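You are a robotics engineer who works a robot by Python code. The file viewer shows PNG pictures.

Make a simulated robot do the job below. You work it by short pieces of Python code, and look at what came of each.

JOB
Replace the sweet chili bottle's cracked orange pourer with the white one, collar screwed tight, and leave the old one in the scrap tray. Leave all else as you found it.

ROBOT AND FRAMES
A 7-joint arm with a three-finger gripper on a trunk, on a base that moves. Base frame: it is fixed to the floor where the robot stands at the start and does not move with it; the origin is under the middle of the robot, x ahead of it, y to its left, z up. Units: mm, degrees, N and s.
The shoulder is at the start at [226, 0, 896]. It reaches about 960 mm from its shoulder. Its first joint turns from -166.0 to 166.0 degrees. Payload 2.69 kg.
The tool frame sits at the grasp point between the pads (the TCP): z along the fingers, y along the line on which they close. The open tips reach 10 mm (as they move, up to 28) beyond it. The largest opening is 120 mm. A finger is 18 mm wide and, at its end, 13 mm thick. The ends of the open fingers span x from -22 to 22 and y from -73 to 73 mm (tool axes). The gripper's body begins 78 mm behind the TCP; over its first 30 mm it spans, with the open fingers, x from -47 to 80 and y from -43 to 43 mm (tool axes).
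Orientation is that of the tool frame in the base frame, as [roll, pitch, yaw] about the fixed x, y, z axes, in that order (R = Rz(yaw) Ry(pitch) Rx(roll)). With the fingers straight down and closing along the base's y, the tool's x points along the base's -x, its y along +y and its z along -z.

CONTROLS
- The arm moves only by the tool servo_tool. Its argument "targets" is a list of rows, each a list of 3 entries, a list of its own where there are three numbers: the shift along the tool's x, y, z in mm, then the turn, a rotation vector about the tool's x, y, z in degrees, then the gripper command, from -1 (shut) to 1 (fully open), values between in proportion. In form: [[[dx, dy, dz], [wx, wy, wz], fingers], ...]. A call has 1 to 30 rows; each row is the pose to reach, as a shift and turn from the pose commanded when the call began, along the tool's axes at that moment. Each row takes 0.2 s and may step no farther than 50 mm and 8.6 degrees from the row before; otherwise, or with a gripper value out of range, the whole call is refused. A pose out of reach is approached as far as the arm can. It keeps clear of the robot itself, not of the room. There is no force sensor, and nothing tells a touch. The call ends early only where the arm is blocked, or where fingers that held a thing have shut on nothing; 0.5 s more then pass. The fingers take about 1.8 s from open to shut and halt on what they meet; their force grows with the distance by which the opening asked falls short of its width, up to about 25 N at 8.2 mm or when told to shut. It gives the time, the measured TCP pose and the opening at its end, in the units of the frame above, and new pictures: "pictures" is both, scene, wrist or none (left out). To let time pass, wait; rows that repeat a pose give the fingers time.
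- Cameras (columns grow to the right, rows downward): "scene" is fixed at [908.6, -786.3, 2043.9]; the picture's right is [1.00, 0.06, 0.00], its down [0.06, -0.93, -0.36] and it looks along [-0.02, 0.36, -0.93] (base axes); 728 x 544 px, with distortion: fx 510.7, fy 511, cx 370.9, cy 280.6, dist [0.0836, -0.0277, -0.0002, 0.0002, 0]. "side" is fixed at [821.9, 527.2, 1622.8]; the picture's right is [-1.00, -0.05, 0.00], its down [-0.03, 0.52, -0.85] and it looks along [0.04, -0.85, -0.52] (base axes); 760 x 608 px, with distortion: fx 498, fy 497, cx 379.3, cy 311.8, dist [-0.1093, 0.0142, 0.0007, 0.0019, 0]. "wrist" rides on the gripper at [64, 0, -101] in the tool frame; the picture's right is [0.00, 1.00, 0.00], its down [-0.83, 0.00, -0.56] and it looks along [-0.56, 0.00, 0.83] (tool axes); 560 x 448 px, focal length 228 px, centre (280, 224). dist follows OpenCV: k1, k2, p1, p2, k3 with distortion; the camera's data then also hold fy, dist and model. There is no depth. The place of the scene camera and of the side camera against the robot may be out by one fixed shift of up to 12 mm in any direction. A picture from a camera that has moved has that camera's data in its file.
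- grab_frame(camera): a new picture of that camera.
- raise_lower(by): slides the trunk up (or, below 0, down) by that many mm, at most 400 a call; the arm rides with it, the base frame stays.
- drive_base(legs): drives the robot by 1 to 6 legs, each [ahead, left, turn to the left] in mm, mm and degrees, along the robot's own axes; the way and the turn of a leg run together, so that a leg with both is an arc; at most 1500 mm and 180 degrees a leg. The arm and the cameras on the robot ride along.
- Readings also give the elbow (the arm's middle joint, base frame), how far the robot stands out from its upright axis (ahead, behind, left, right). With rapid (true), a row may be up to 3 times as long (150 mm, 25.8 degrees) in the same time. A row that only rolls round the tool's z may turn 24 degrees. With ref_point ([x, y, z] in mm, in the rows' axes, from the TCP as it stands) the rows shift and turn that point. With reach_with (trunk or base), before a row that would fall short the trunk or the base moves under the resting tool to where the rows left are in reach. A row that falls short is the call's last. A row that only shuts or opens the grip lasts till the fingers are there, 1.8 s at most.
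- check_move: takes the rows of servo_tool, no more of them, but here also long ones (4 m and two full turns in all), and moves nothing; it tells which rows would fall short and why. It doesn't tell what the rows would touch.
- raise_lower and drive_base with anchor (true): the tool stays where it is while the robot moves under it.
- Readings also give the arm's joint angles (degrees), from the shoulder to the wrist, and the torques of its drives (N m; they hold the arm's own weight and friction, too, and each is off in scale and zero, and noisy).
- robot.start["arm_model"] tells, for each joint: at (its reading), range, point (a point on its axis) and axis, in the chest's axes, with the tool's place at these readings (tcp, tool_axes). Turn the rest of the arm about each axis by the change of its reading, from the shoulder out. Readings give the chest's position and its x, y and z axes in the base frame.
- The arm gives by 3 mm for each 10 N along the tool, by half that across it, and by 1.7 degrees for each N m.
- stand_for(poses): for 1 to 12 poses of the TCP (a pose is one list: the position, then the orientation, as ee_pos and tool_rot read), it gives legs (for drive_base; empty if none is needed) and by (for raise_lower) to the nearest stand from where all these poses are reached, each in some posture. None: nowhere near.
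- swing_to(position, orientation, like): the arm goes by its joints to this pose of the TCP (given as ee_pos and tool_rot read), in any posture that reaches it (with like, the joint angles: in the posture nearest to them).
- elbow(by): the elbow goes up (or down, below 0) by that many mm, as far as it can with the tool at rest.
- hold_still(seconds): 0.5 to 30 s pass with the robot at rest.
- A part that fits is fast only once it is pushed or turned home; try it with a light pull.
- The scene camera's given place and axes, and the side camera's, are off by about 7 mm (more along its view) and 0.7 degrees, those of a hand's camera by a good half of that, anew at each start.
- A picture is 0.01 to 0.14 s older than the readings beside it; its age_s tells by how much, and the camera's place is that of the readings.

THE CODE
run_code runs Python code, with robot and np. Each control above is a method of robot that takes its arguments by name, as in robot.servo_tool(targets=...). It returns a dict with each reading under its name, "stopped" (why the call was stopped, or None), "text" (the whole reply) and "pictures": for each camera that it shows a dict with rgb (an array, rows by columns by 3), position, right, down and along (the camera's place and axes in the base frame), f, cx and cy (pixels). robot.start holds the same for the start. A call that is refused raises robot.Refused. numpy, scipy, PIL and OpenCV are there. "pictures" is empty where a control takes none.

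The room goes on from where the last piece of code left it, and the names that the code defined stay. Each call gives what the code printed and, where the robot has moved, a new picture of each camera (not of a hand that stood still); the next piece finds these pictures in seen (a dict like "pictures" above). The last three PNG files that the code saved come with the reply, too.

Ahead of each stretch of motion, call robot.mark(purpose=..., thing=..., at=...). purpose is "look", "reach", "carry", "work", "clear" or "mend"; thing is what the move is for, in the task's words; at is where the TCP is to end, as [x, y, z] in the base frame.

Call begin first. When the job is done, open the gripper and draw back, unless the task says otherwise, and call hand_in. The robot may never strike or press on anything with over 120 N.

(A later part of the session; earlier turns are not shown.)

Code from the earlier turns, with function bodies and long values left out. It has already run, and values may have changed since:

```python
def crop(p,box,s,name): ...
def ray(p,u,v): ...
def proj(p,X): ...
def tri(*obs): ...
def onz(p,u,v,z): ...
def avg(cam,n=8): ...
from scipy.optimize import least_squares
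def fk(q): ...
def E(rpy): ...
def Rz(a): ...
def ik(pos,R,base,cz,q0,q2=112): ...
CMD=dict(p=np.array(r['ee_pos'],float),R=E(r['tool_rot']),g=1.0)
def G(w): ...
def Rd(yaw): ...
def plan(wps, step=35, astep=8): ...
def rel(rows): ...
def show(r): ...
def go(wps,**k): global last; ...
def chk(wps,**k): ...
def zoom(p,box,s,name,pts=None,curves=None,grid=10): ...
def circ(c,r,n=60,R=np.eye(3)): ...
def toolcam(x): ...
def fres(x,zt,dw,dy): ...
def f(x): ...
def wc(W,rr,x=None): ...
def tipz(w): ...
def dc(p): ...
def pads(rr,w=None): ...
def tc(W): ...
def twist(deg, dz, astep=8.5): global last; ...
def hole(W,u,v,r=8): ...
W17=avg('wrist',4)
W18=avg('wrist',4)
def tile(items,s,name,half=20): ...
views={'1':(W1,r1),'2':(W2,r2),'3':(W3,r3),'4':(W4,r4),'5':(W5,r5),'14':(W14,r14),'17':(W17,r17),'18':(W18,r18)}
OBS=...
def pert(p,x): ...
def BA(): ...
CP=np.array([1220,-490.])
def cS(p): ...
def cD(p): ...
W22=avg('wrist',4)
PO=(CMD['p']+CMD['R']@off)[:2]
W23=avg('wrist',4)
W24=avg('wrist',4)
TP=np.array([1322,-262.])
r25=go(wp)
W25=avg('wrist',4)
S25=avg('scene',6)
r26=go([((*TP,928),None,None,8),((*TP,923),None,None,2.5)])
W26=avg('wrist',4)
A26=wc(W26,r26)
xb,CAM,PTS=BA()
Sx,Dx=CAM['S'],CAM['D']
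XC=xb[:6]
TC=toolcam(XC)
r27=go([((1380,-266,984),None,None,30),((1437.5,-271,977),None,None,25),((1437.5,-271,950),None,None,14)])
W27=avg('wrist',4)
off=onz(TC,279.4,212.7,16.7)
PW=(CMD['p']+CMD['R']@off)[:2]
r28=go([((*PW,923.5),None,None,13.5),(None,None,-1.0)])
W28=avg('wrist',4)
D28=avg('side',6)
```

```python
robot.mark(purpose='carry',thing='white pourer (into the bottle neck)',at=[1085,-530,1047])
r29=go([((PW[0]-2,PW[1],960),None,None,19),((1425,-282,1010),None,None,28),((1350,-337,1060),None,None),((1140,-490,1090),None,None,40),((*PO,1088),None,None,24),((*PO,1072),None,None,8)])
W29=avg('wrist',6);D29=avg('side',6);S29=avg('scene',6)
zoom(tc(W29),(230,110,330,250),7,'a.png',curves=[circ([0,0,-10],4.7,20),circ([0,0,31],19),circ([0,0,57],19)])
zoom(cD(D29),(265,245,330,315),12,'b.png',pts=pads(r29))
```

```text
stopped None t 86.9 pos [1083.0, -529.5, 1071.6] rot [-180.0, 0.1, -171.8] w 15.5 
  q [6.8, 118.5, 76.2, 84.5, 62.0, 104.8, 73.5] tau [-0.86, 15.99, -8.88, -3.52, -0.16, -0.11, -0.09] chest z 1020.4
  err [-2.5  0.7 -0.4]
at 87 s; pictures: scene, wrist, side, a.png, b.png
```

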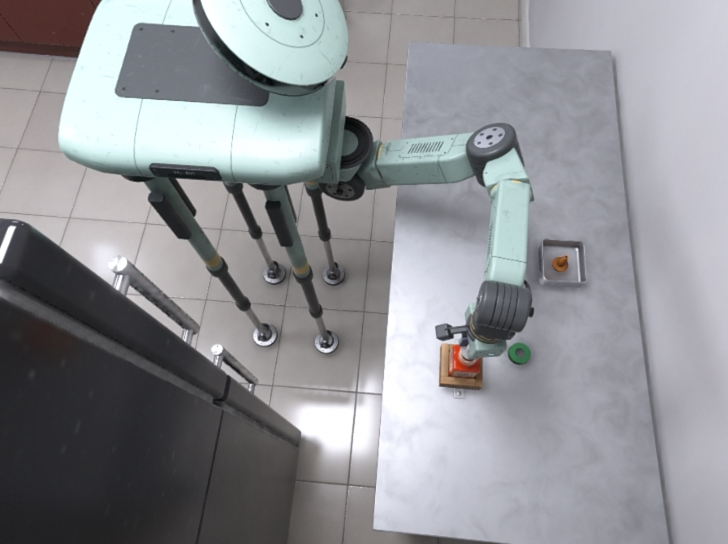

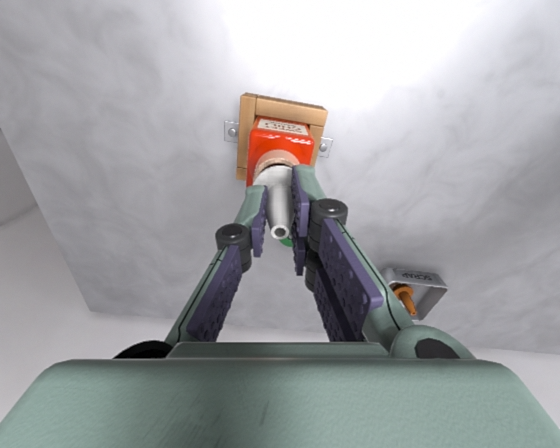

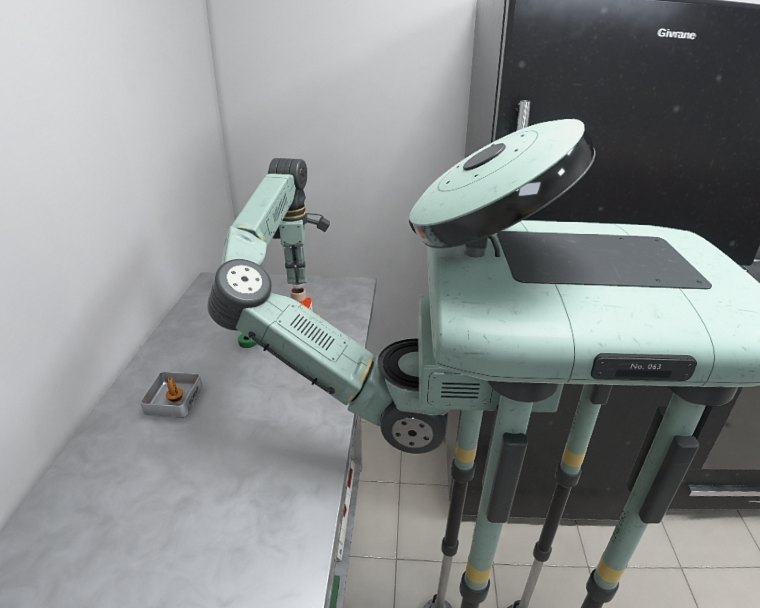

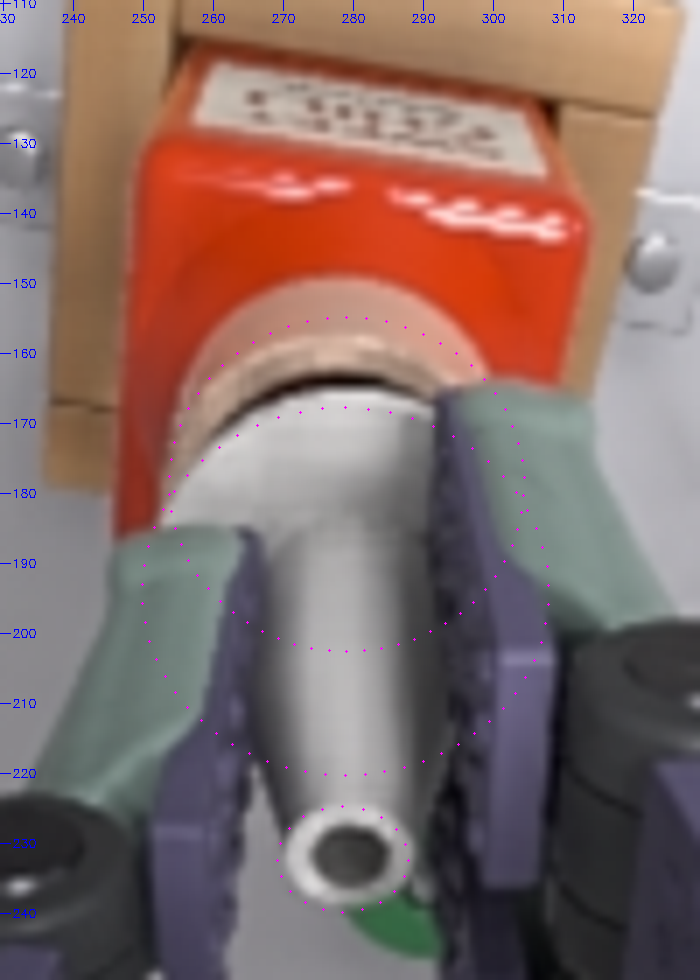

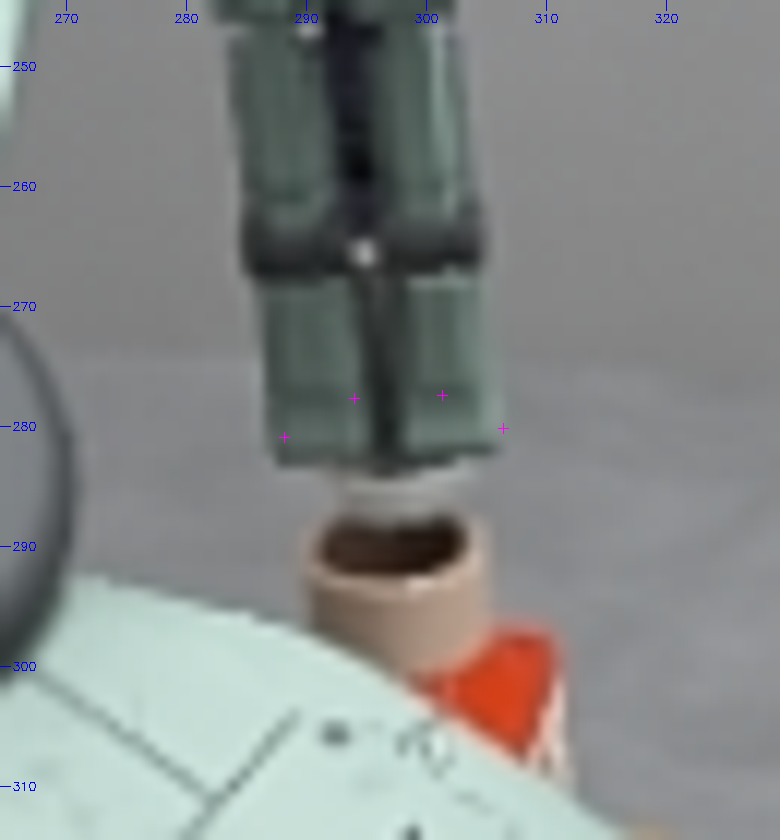

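```python
def neck(W,zt,r=19.):
    # fit the edge between the red shoulder and the pale neck
    im=W['rgb'].astype(float);ch=im[...,1]/(im[...,0]+1)
    from scipy.ndimage import map_coordinates as mc
    c=np.zeros(2)
    for it in range(3):
        pts=[]
        for a in np.radians(np.linspace(-55,45,25)):
            rr=np.linspace(r-(4 if it==0 else 2),r+(4 if it==0 else 2),81);X=np.stack([c[0]+rr*np.cos(a),c[1]+rr*np.sin(a),0*rr+zt],1)
            uv=proj(TC,X);val=mc(ch,[uv[:,1],uv[:,0]],order=3);k=np.argmin(np.gradient(val));pts.append(X[k,:2])
        pts=np.array(pts);s=least_squares(lambda c:np.linalg.norm(pts-c,axis=1)-r,c,loss='soft_l1',f_scale=.3);c=s.x
    return c.round(2),round(s.fun.std(),2)
print(neck(W22,1072-995),neck(W23,1047.5-995),neck(W24,1088-995),neck(W29,1072-995))
print(onz(TC,279.5,231.8,-10.3),onz(TC,279,165.3,31))
n=neck(W29,77)[0]-neck(W22,77)[0]+onz(TC,279,205,14.5)[:2]
off=np.r_[n-[0.5,0.3],0];print(off)
PI=(CMD['p']+CMD['R']@off)[:2];print(PI)
assert np.linalg.norm(off)<5
r30=go([((*PI,1061),None,None,5.5)])
W30=avg('wrist',6);D30=avg('side',6)
print(neck(W30,1061-995))
zoom(tc(W30),(230,110,330,250),7,'a.png',curves=[circ([0.5,.3,46],19)])
zoom(cD(D30),(265,245,330,315),12,'b.png')
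```

```text
(array([ 2.8, -0.2]), np.float64(0.08)) (array([-0.7 , -0.52]), np.float64(0.4)) (array([-0.28, -0.73]), np.float64(0.07)) (array([-1.32, -1.08]), np.float64(0.08))
[  0.6   0.5 -10.3] [20.5  0.1 31. ]
[-2.32 -0.98  0.  ]
[1087.93935811 -530.82690051]
stopped None t 87.8 pos [1086.5, -529.4, 1061.9] rot [-180.0, 0.0, -171.8] w 15.5 
  q [6.6, 117.6, 76.8, 85.2, 62.7, 103.9, 73.5] tau [-0.08, 16.75, -8.91, -4.14, 0.0, -0.06, -0.04] chest z 1020.4
  err [-1.4  1.4  0.9]
(array([1.38, 0.01]), np.float64(0.06))
at 88 s; pictures: scene, wrist, side, a.png, b.png
```

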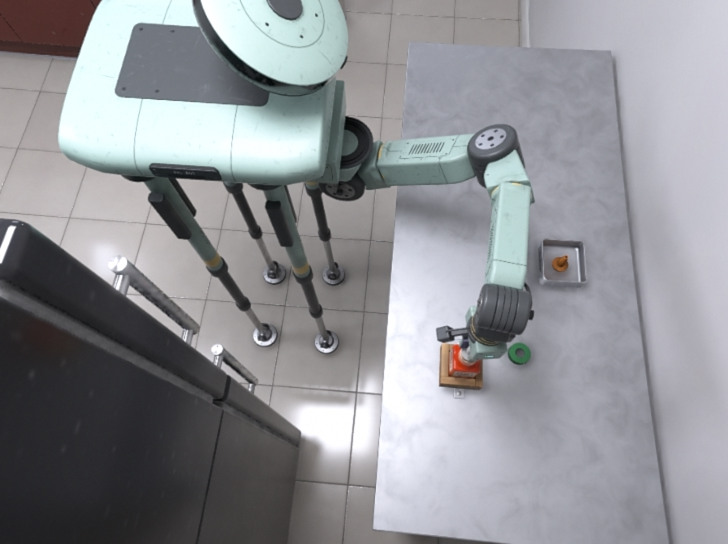

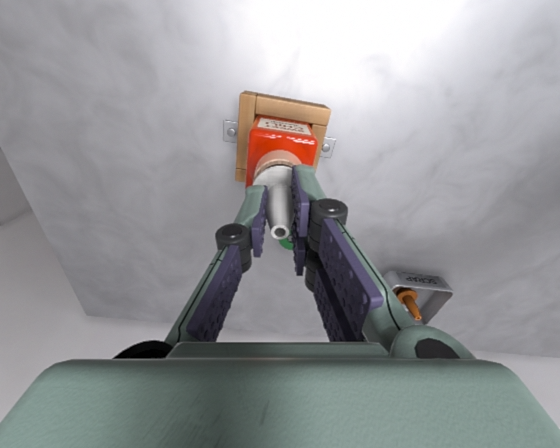

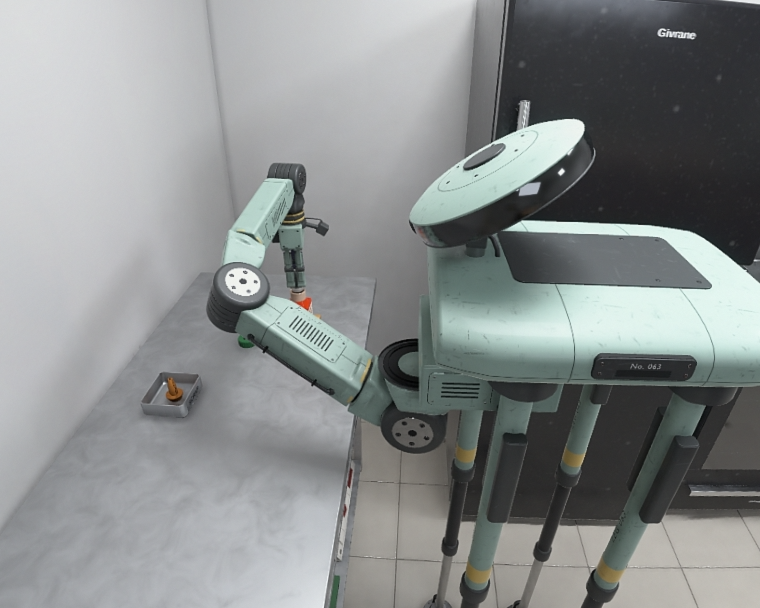

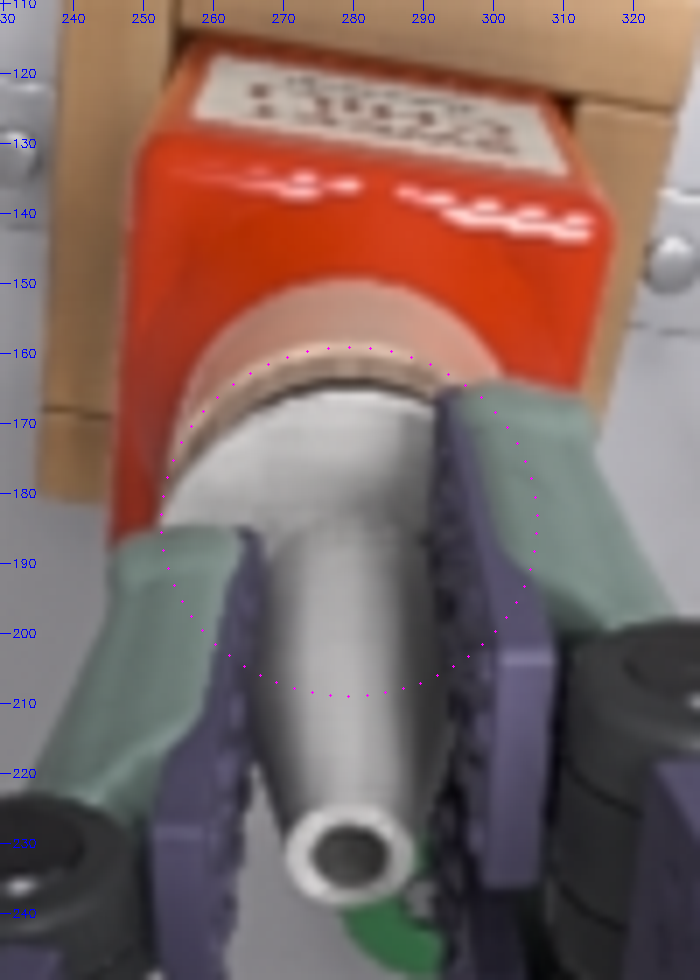

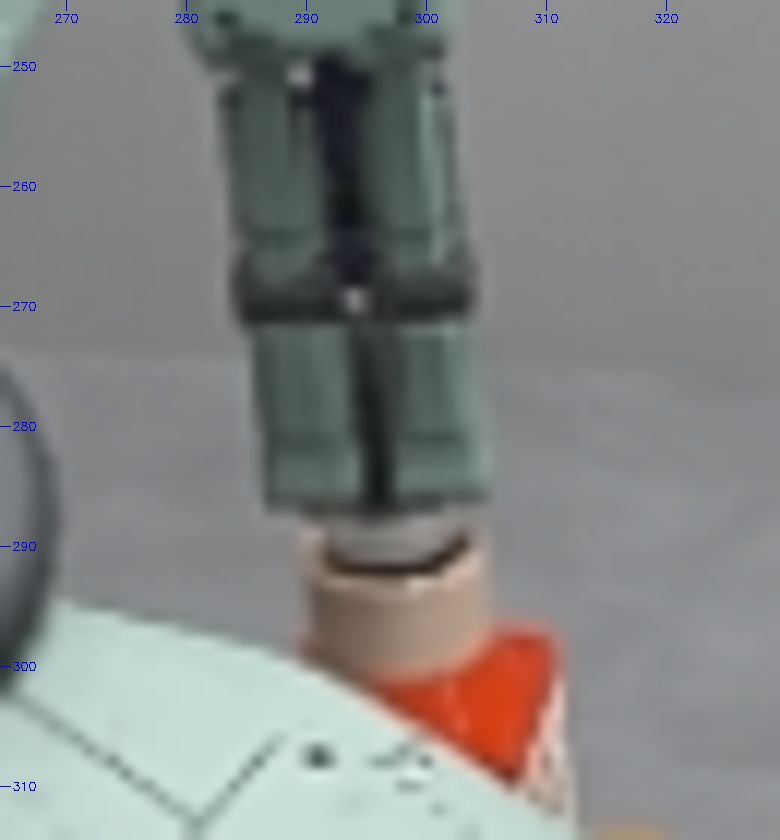

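```python
r31=go([((*PI,1044.5),None,None,3)])
W31=avg('wrist',6);D31=avg('side',6)
print(neck(W31,1047.5-995))
zoom(tc(W31),(230,110,330,250),7,'a.png',curves=[circ([0.5,.3,31],19)])
zoom(cD(D31),(265,255,330,325),12,'b.png')
```

```text
stopped None t 89.2 pos [1085.6, -528.8, 1047.4] rot [-179.9, 0.1, -171.8] w 15.5 
  q [6.2, 116.6, 77.4, 86.9, 63.5, 102.6, 73.0] tau [-0.64, 13.23, -5.48, -3.05, 0.14, 0.02, 0.01] chest z 1020.7
  err [-2.3  2.   2.9]
(array([1.45, 0.56]), np.float64(0.08))
at 89 s; pictures: scene, wrist, side, a.png, b.png
```

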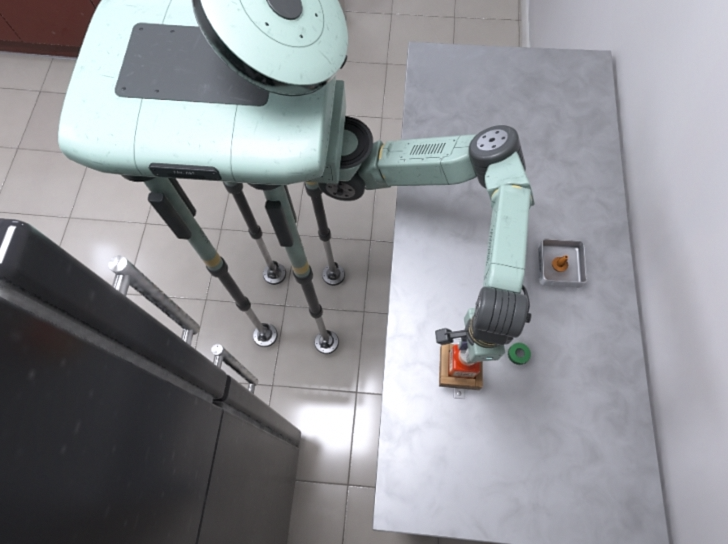

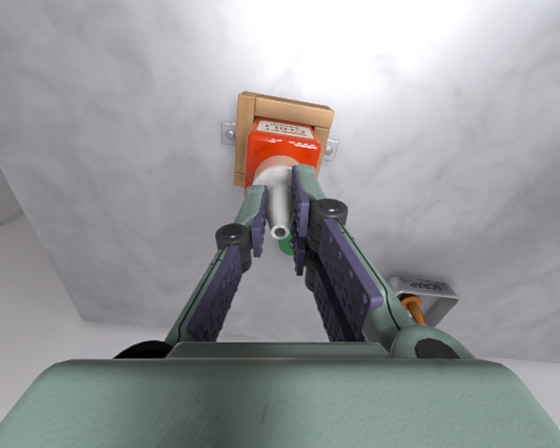

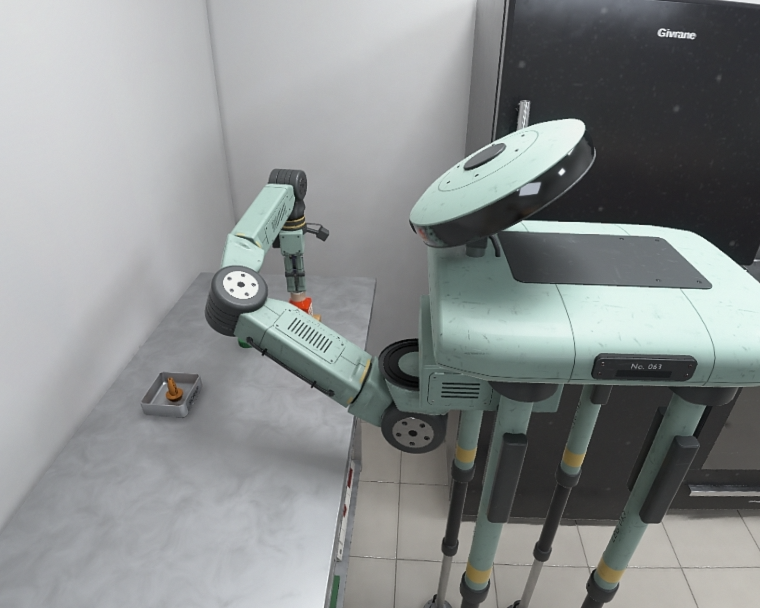

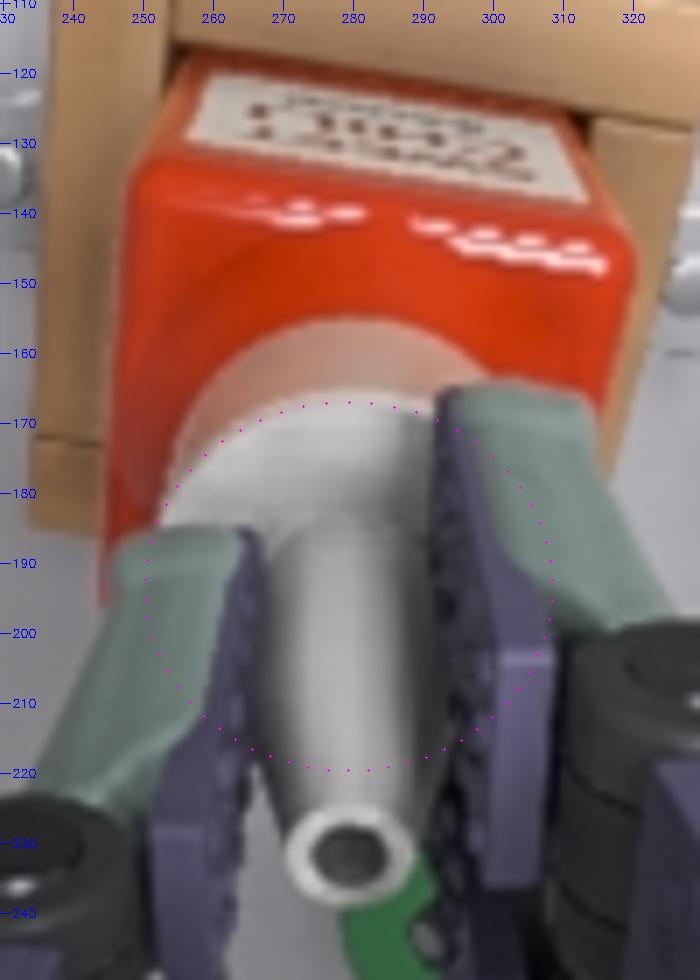

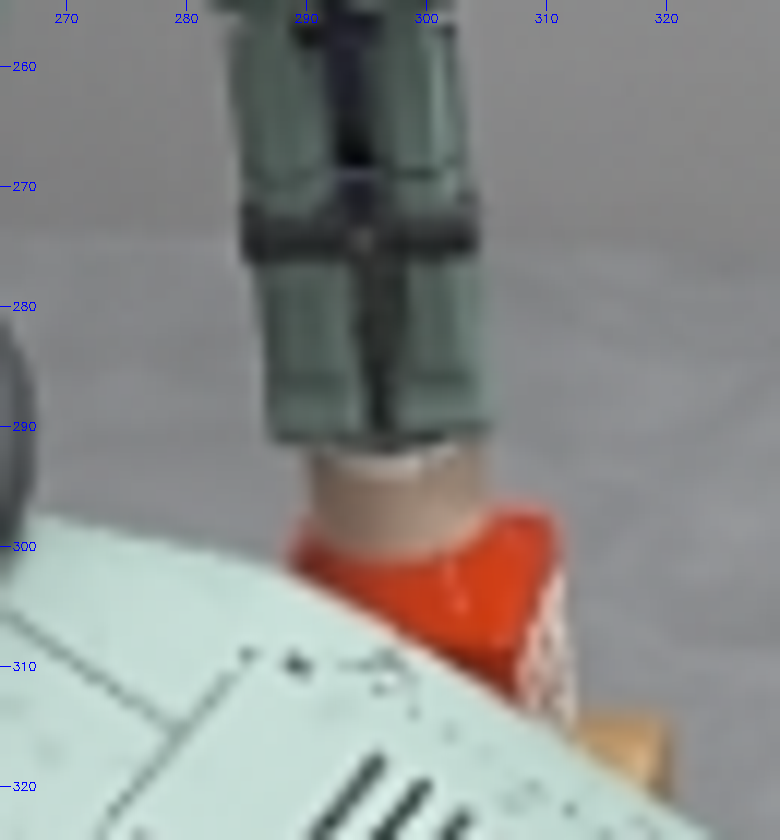

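```python
CP2=CP+(Rd(220)@[0.3,-1.1,0])[:2];print(CP2)
robot.mark(purpose='clear',thing='white pourer',at=[1087,-530,1100])
r32=go([(None,None,G(66)),((*PI,1100),None,None,19)])
W32=avg('wrist',6);D32=avg('side',6)
zoom(tc(W32),(230,110,330,230),7,'a.png',curves=[circ([0.5,.3,42],4.7,20),circ([0.5,.3,83],19)])
robot.mark(purpose='reach',thing='collar',at=[1220,-490,909])
r33=go([((1135,-516,1102),Rd(212),None),((1190,-499,1065),Rd(244),None),((1215,-492,1000),Rd(276),None),((*CP2,945),Rd(300),None,28),((*CP2,930),None,None,15)],astep=8.2)
W33=avg('wrist',6);D33=avg('side',6)
zoom(tc(W33),(220,120,340,260),6,'b.png',curves=[circ([0,0,35],23.5),circ([0,0,35],10.5,30)])
zoom(cD(D33),(265,255,330,325),12,'c.png',pts=[PTS['ot']])
```

```text
[1220.47725304 -491.03548517]
stopped None t 91.4 pos [1086.4, -529.1, 1099.9] rot [179.9, 0.2, -171.9] w 65.7 
  q [8.4, 120.3, 75.3, 80.0, 61.3, 107.9, 75.2] tau [-0.51, 16.32, -8.03, -3.71, 0.01, -0.09, -0.07] chest z 1020.3
  err [-1.5  1.7 -0.1]
stopped None t 94.7 pos [1218.9, -490.5, 930.4] rot [-180.0, 0.1, -59.8] w 65.7 
  q [-1.3, 108.7, 89.2, 83.1, 71.4, 93.0, -22.4] tau [-1.06, 19.16, -9.46, -3.18, -0.12, 0.01, 0.01] chest z 1020.4
  err [-1.6  0.5  0.4]
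at 95 s; pictures: scene, wrist, side, a.png, b.png, c.png
```

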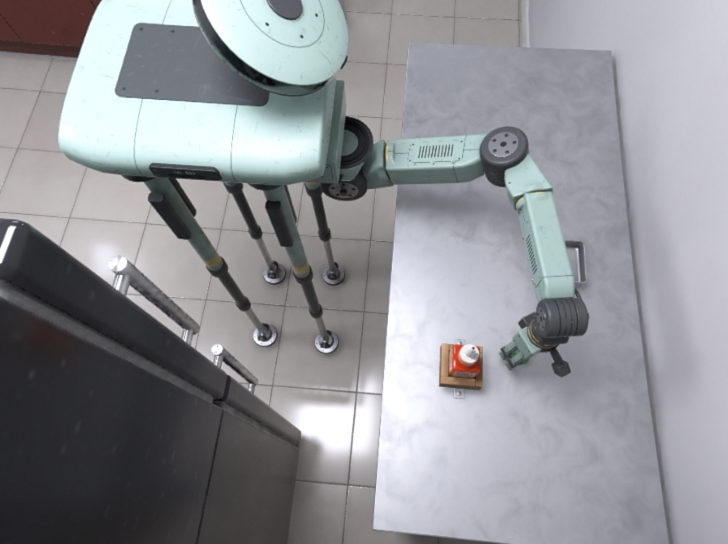

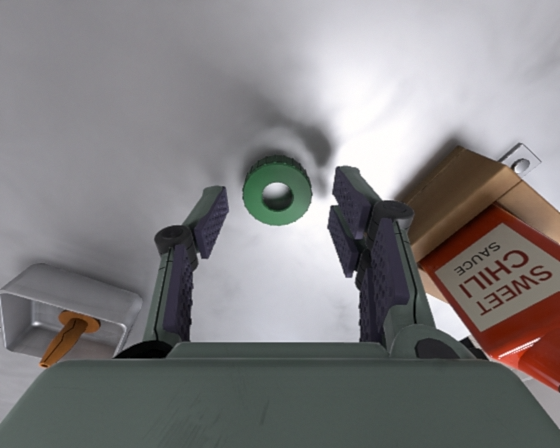

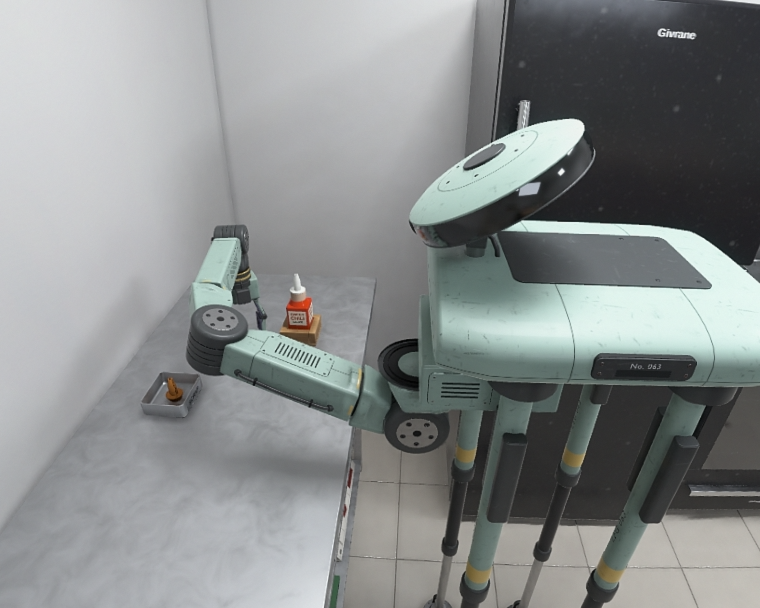

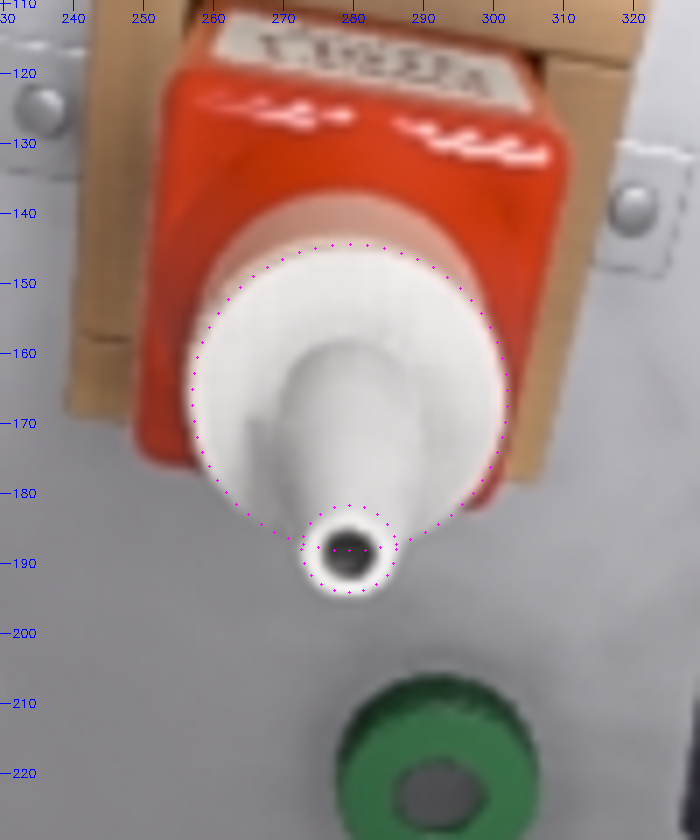

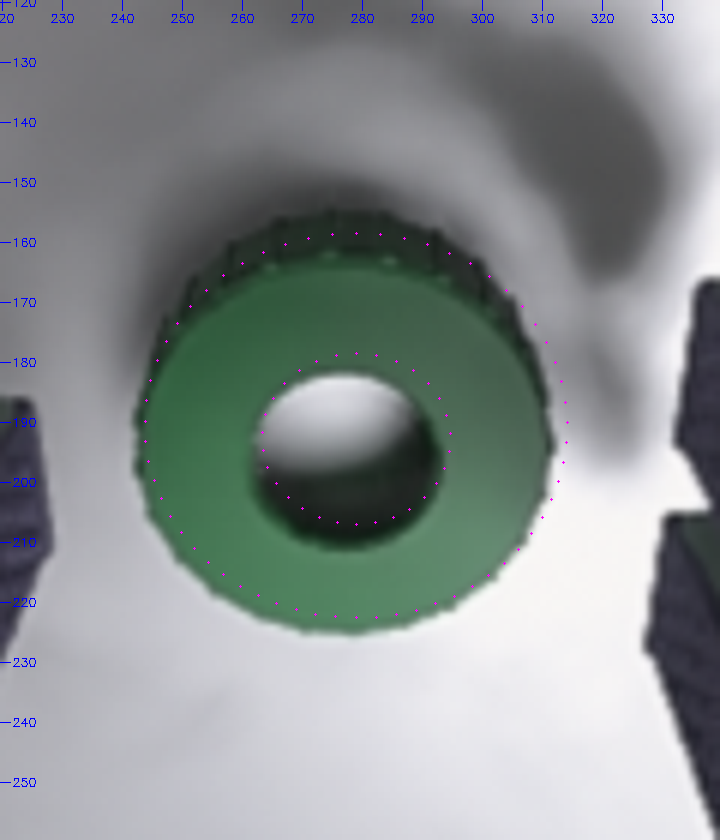

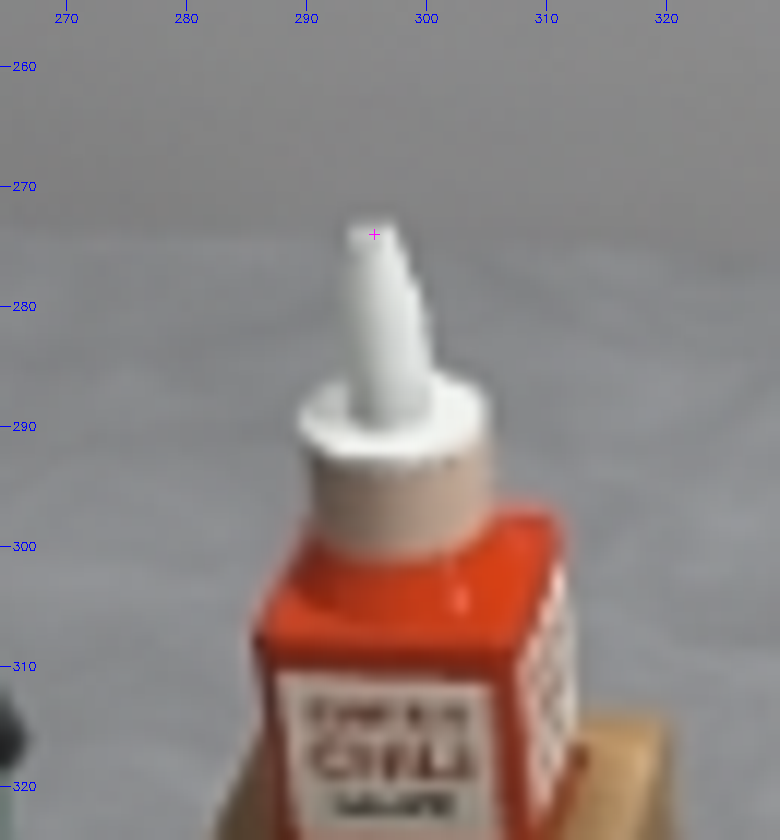

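```python
CP3=(CMD['p']+CMD['R']@[-2.4,-1.3,0])[:2]
r34=go([((*CP3,909.3),None,None,10.5),(None,None,-1.0)])
W34=avg('wrist',6)
zoom(tc(W34),(220,130,340,260),7,'a.png',curves=[circ([0,0,13.7],23.5),circ([0,0,29],23.5),circ([0,0,13.7],10.5,30)])
```

```text
stopped None t 96.6 pos [1219.5, -487.7, 909.0] rot [-180.0, 0.1, -59.9] w 46.1 
  q [-2.0, 107.2, 90.4, 84.9, 72.7, 91.2, -22.9] tau [-0.59, 19.2, -9.93, -3.04, -0.04, -0.06, -0.02] chest z 1020.4
  err [-0.9  0.6 -0.3]
at 97 s; pictures: scene, wrist, side, a.png
```

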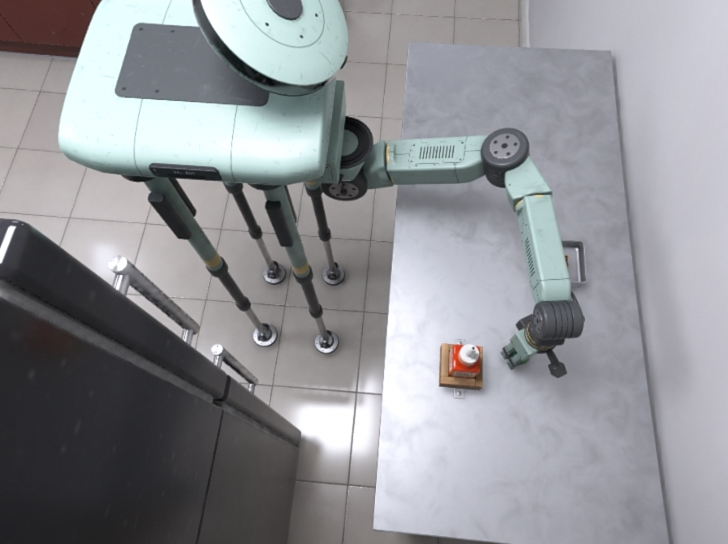

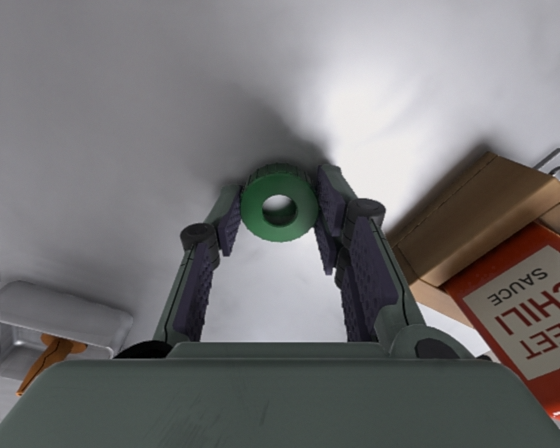

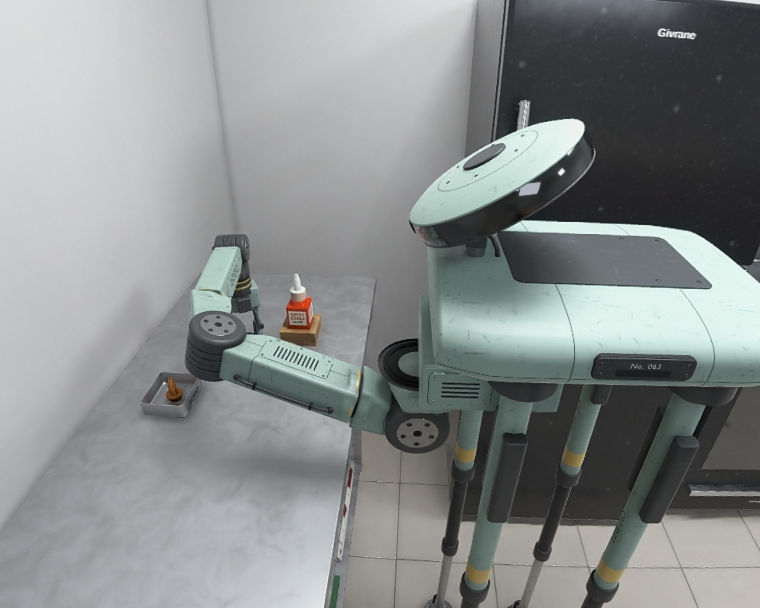

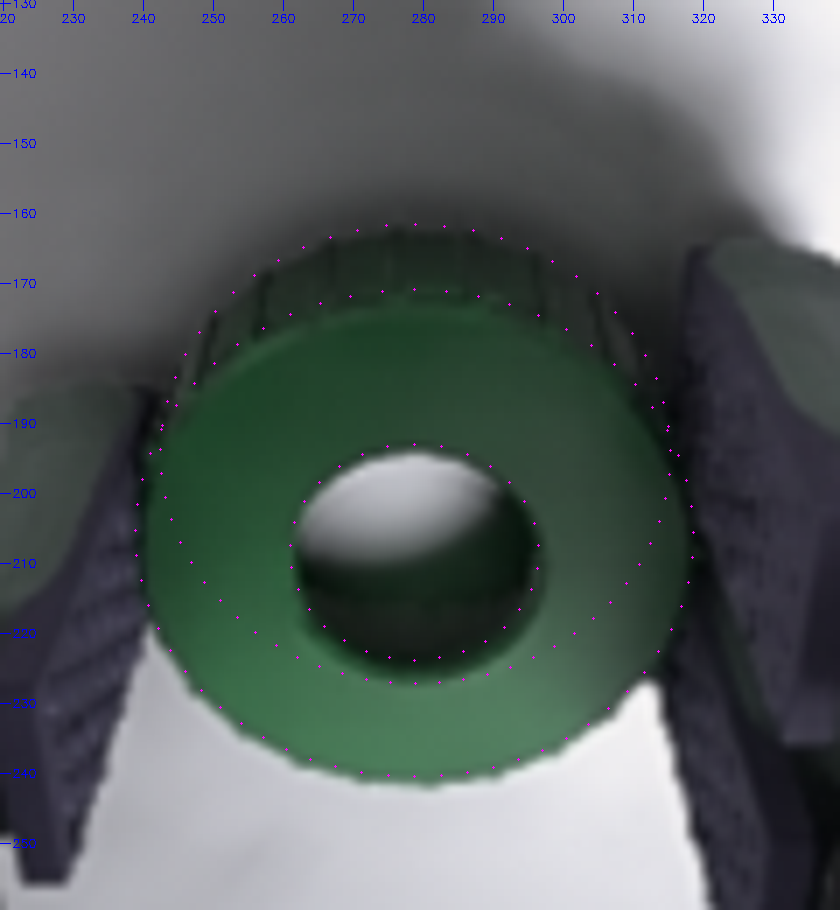

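```python
robot.mark(purpose='carry',thing='collar (onto the bottle neck)',at=[1086,-529,1042])
BC2=np.array([1087.5,-529.9])
r35=go([((*CP3,945),Rd(308),None,18),((1215,-492,1010),Rd(338),None),((1190,-499,1070),Rd(366),None),((1140,-514,1103),Rd(394),None),((*BC2,1103),Rd(418),None,18),((*BC2,1088),None,None,7.5)],astep=8.2)
W35=avg('wrist',6);D35=avg('side',6)
print(neck(W35,1088-995),neck(W18,1102-995),neck(W32,1100-995))
zoom(tc(W35),(220,110,340,260),6,'a.png',curves=[circ([-.7,.3,29],4.7,20),circ([-.7,.3,70],19)])
zoom(cD(D35),(265,245,330,315),12,'b.png')
```

```text
stopped None t 101.0 pos [1086.3, -529.0, 1087.8] rot [179.9, -0.1, 57.9] w 46.1 
  q [7.4, 120.5, 76.7, 81.7, 60.6, 105.7, -154.5] tau [-1.02, 16.28, -8.67, -4.1, -0.01, -0.05, -0.02] chest z 1020.3
  err [-1.2  0.9 -0.2]
(array([ 0.02, -0.71]), np.float64(0.1)) (array([-0.99, -1.47]), np.float64(0.12)) (array([ 1.39, -0.85]), np.float64(0.1))
at 101 s; pictures: scene, wrist, side, a.png, b.png
```

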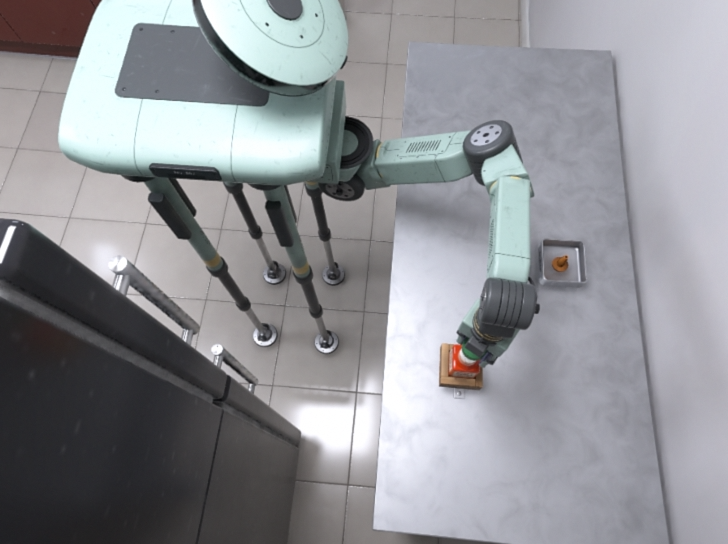

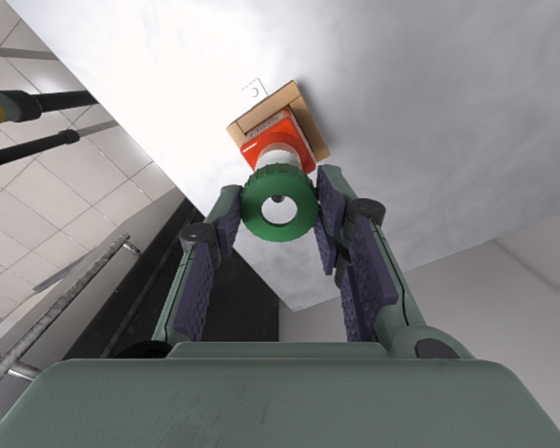

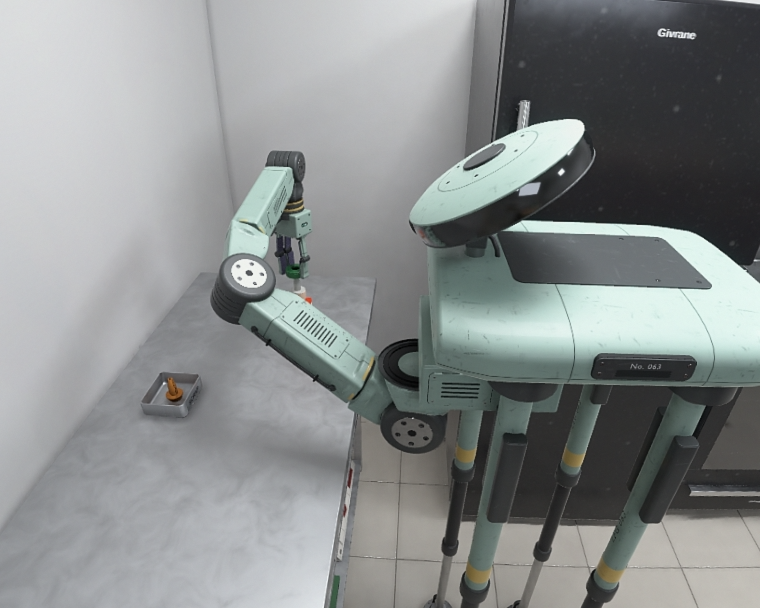

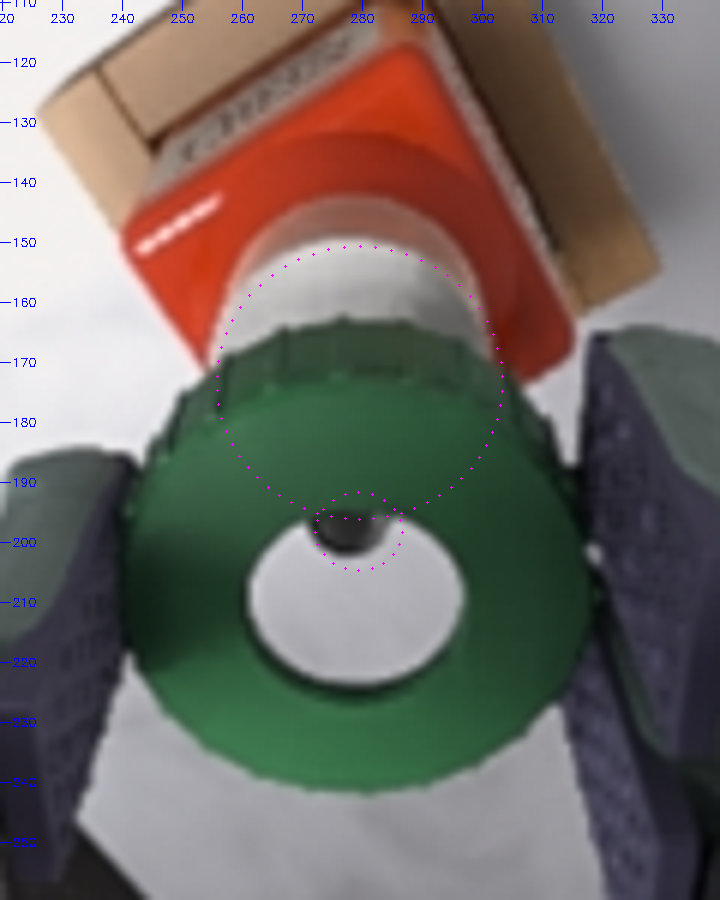

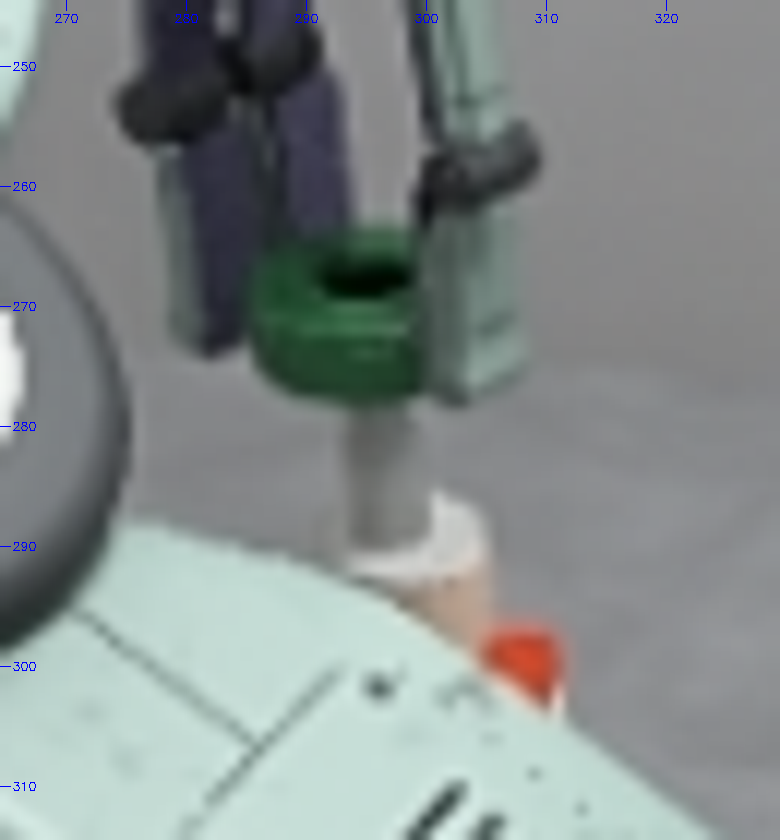

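```python
BC2=(CMD['p']+CMD['R']@[0.2,-0.9,0])[:2];print(BC2)
r36=go([((*BC2,1049),None,None,7)])
W36=avg('wrist',6);D36=avg('side',6)
print(neck(W36,1049-995),neck(W17,1046.6-995))
zoom(tc(W36),(220,110,340,260),6,'a.png',curves=[circ([-.7,0,-9.5],4.7,20),circ([-.7,0,54],19.8)])
zoom(cD(D36),(265,255,330,325),12,'b.png')
```

```text
[1086.84274057 -529.25346304]
stopped None t 102.6 pos [1085.3, -527.1, 1049.9] rot [179.9, -0.1, 57.9] w 46.1 
  q [5.8, 118.0, 78.4, 86.9, 62.0, 101.8, -156.2] tau [-0.26, 16.8, -8.84, -4.12, -0.02, -0.04, -0.07] chest z 1020.2
  err [-1.5  2.2  0.9]
(array([-0.65,  0.23]), np.float64(0.2)) (array([ 1.46, -0.97]), np.float64(0.13))
at 103 s; pictures: scene, wrist, side, a.png, b.png
```

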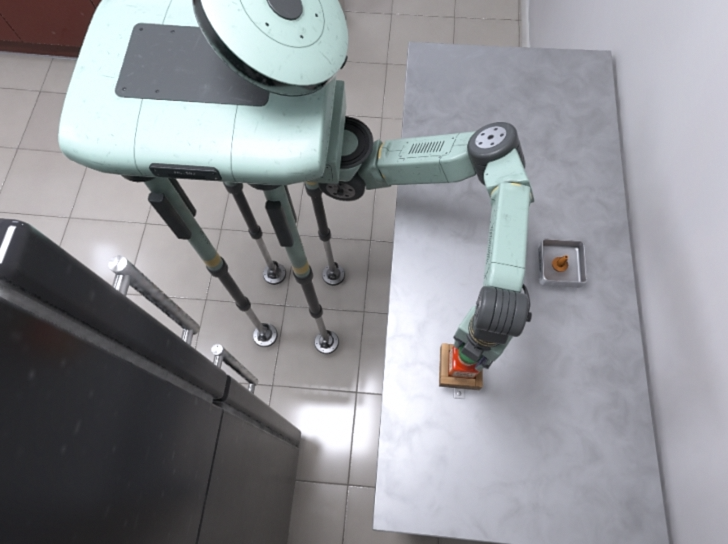

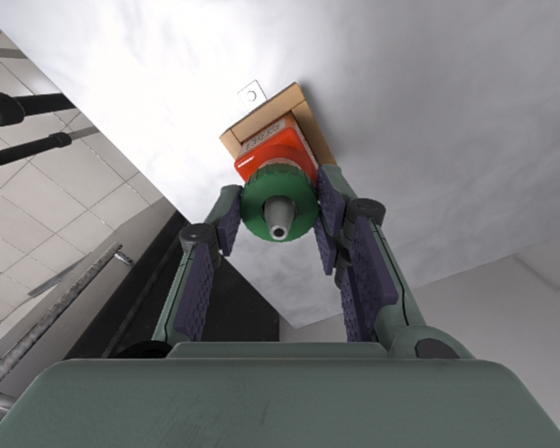

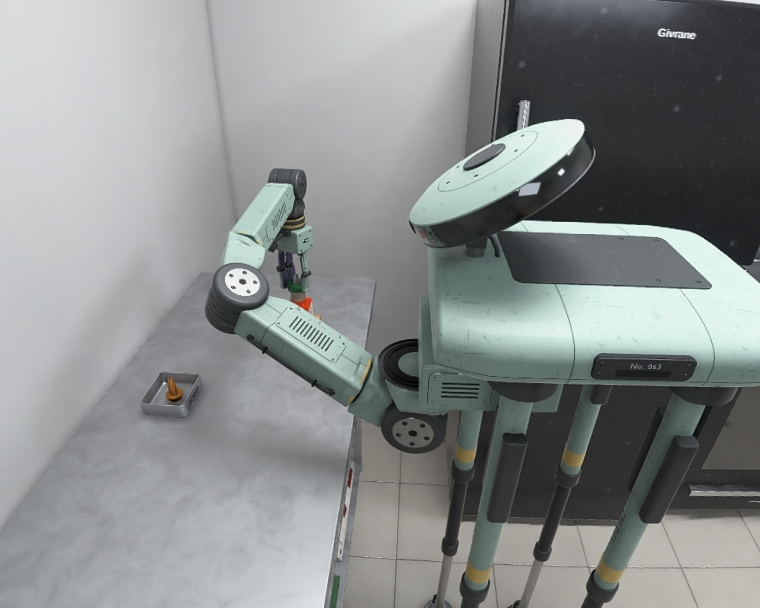

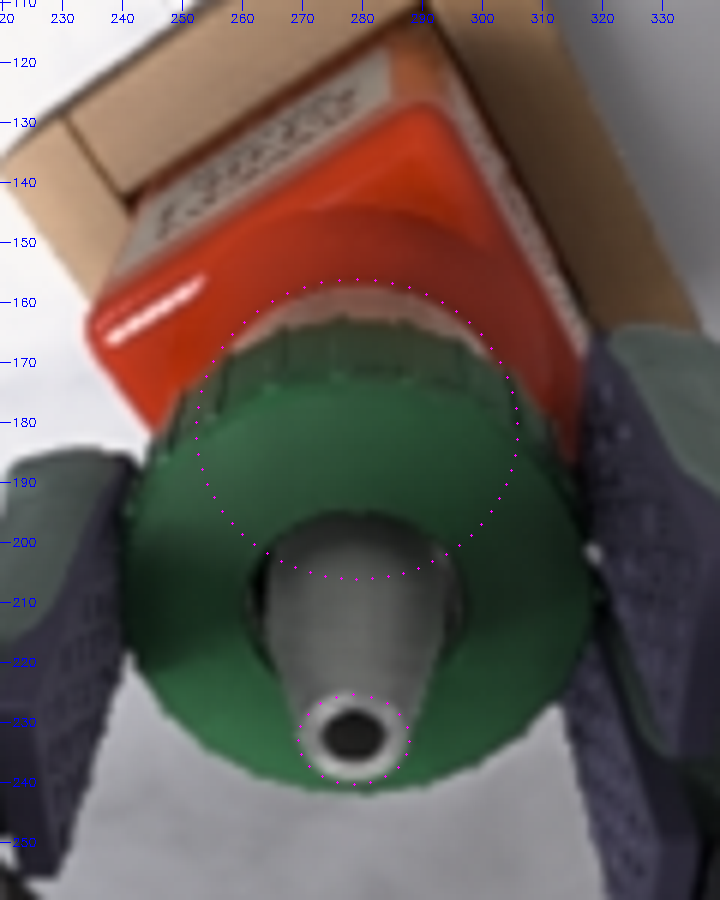

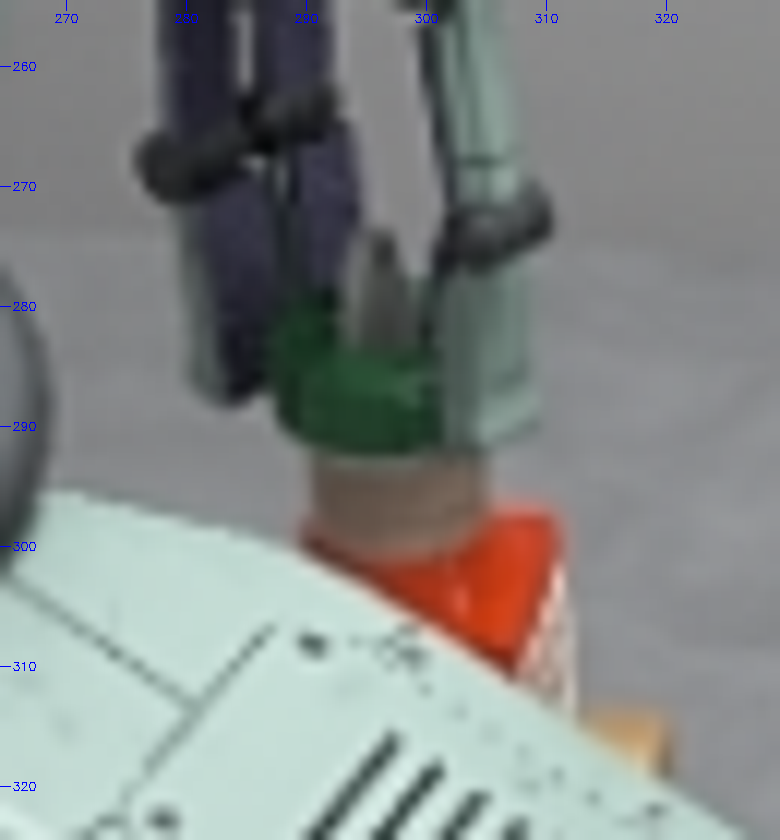

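```python
BC2=BC2+[0,-0.3]
r37=go([((*BC2,1040.3),None,None,2.2)])
W37=avg('wrist',6);D37=avg('side',6)
print(hole(W36,279,232,8),hole(W37,279,240,8))
zoom(tc(W37),(220,110,340,260),6,'a.png')
zoom(cD(D37),(265,255,330,325),12,'b.png')
```

```text
stopped None t 103.6 pos [1085.4, -528.8, 1042.1] rot [179.8, 0.0, 57.9] w 46.1 
  q [5.5, 117.6, 78.7, 87.9, 62.4, 101.0, -156.5] tau [-0.09, 14.12, -6.94, -2.56, -0.17, -0.18, -0.08] chest z 1020.4
  err [-1.4  0.8  1.8]
(array([278.51, 232.1 ]), np.float64(64.2)) (array([278.18, 239.67]), np.float64(77.6))
at 104 s; pictures: scene, wrist, side, a.png, b.png
```

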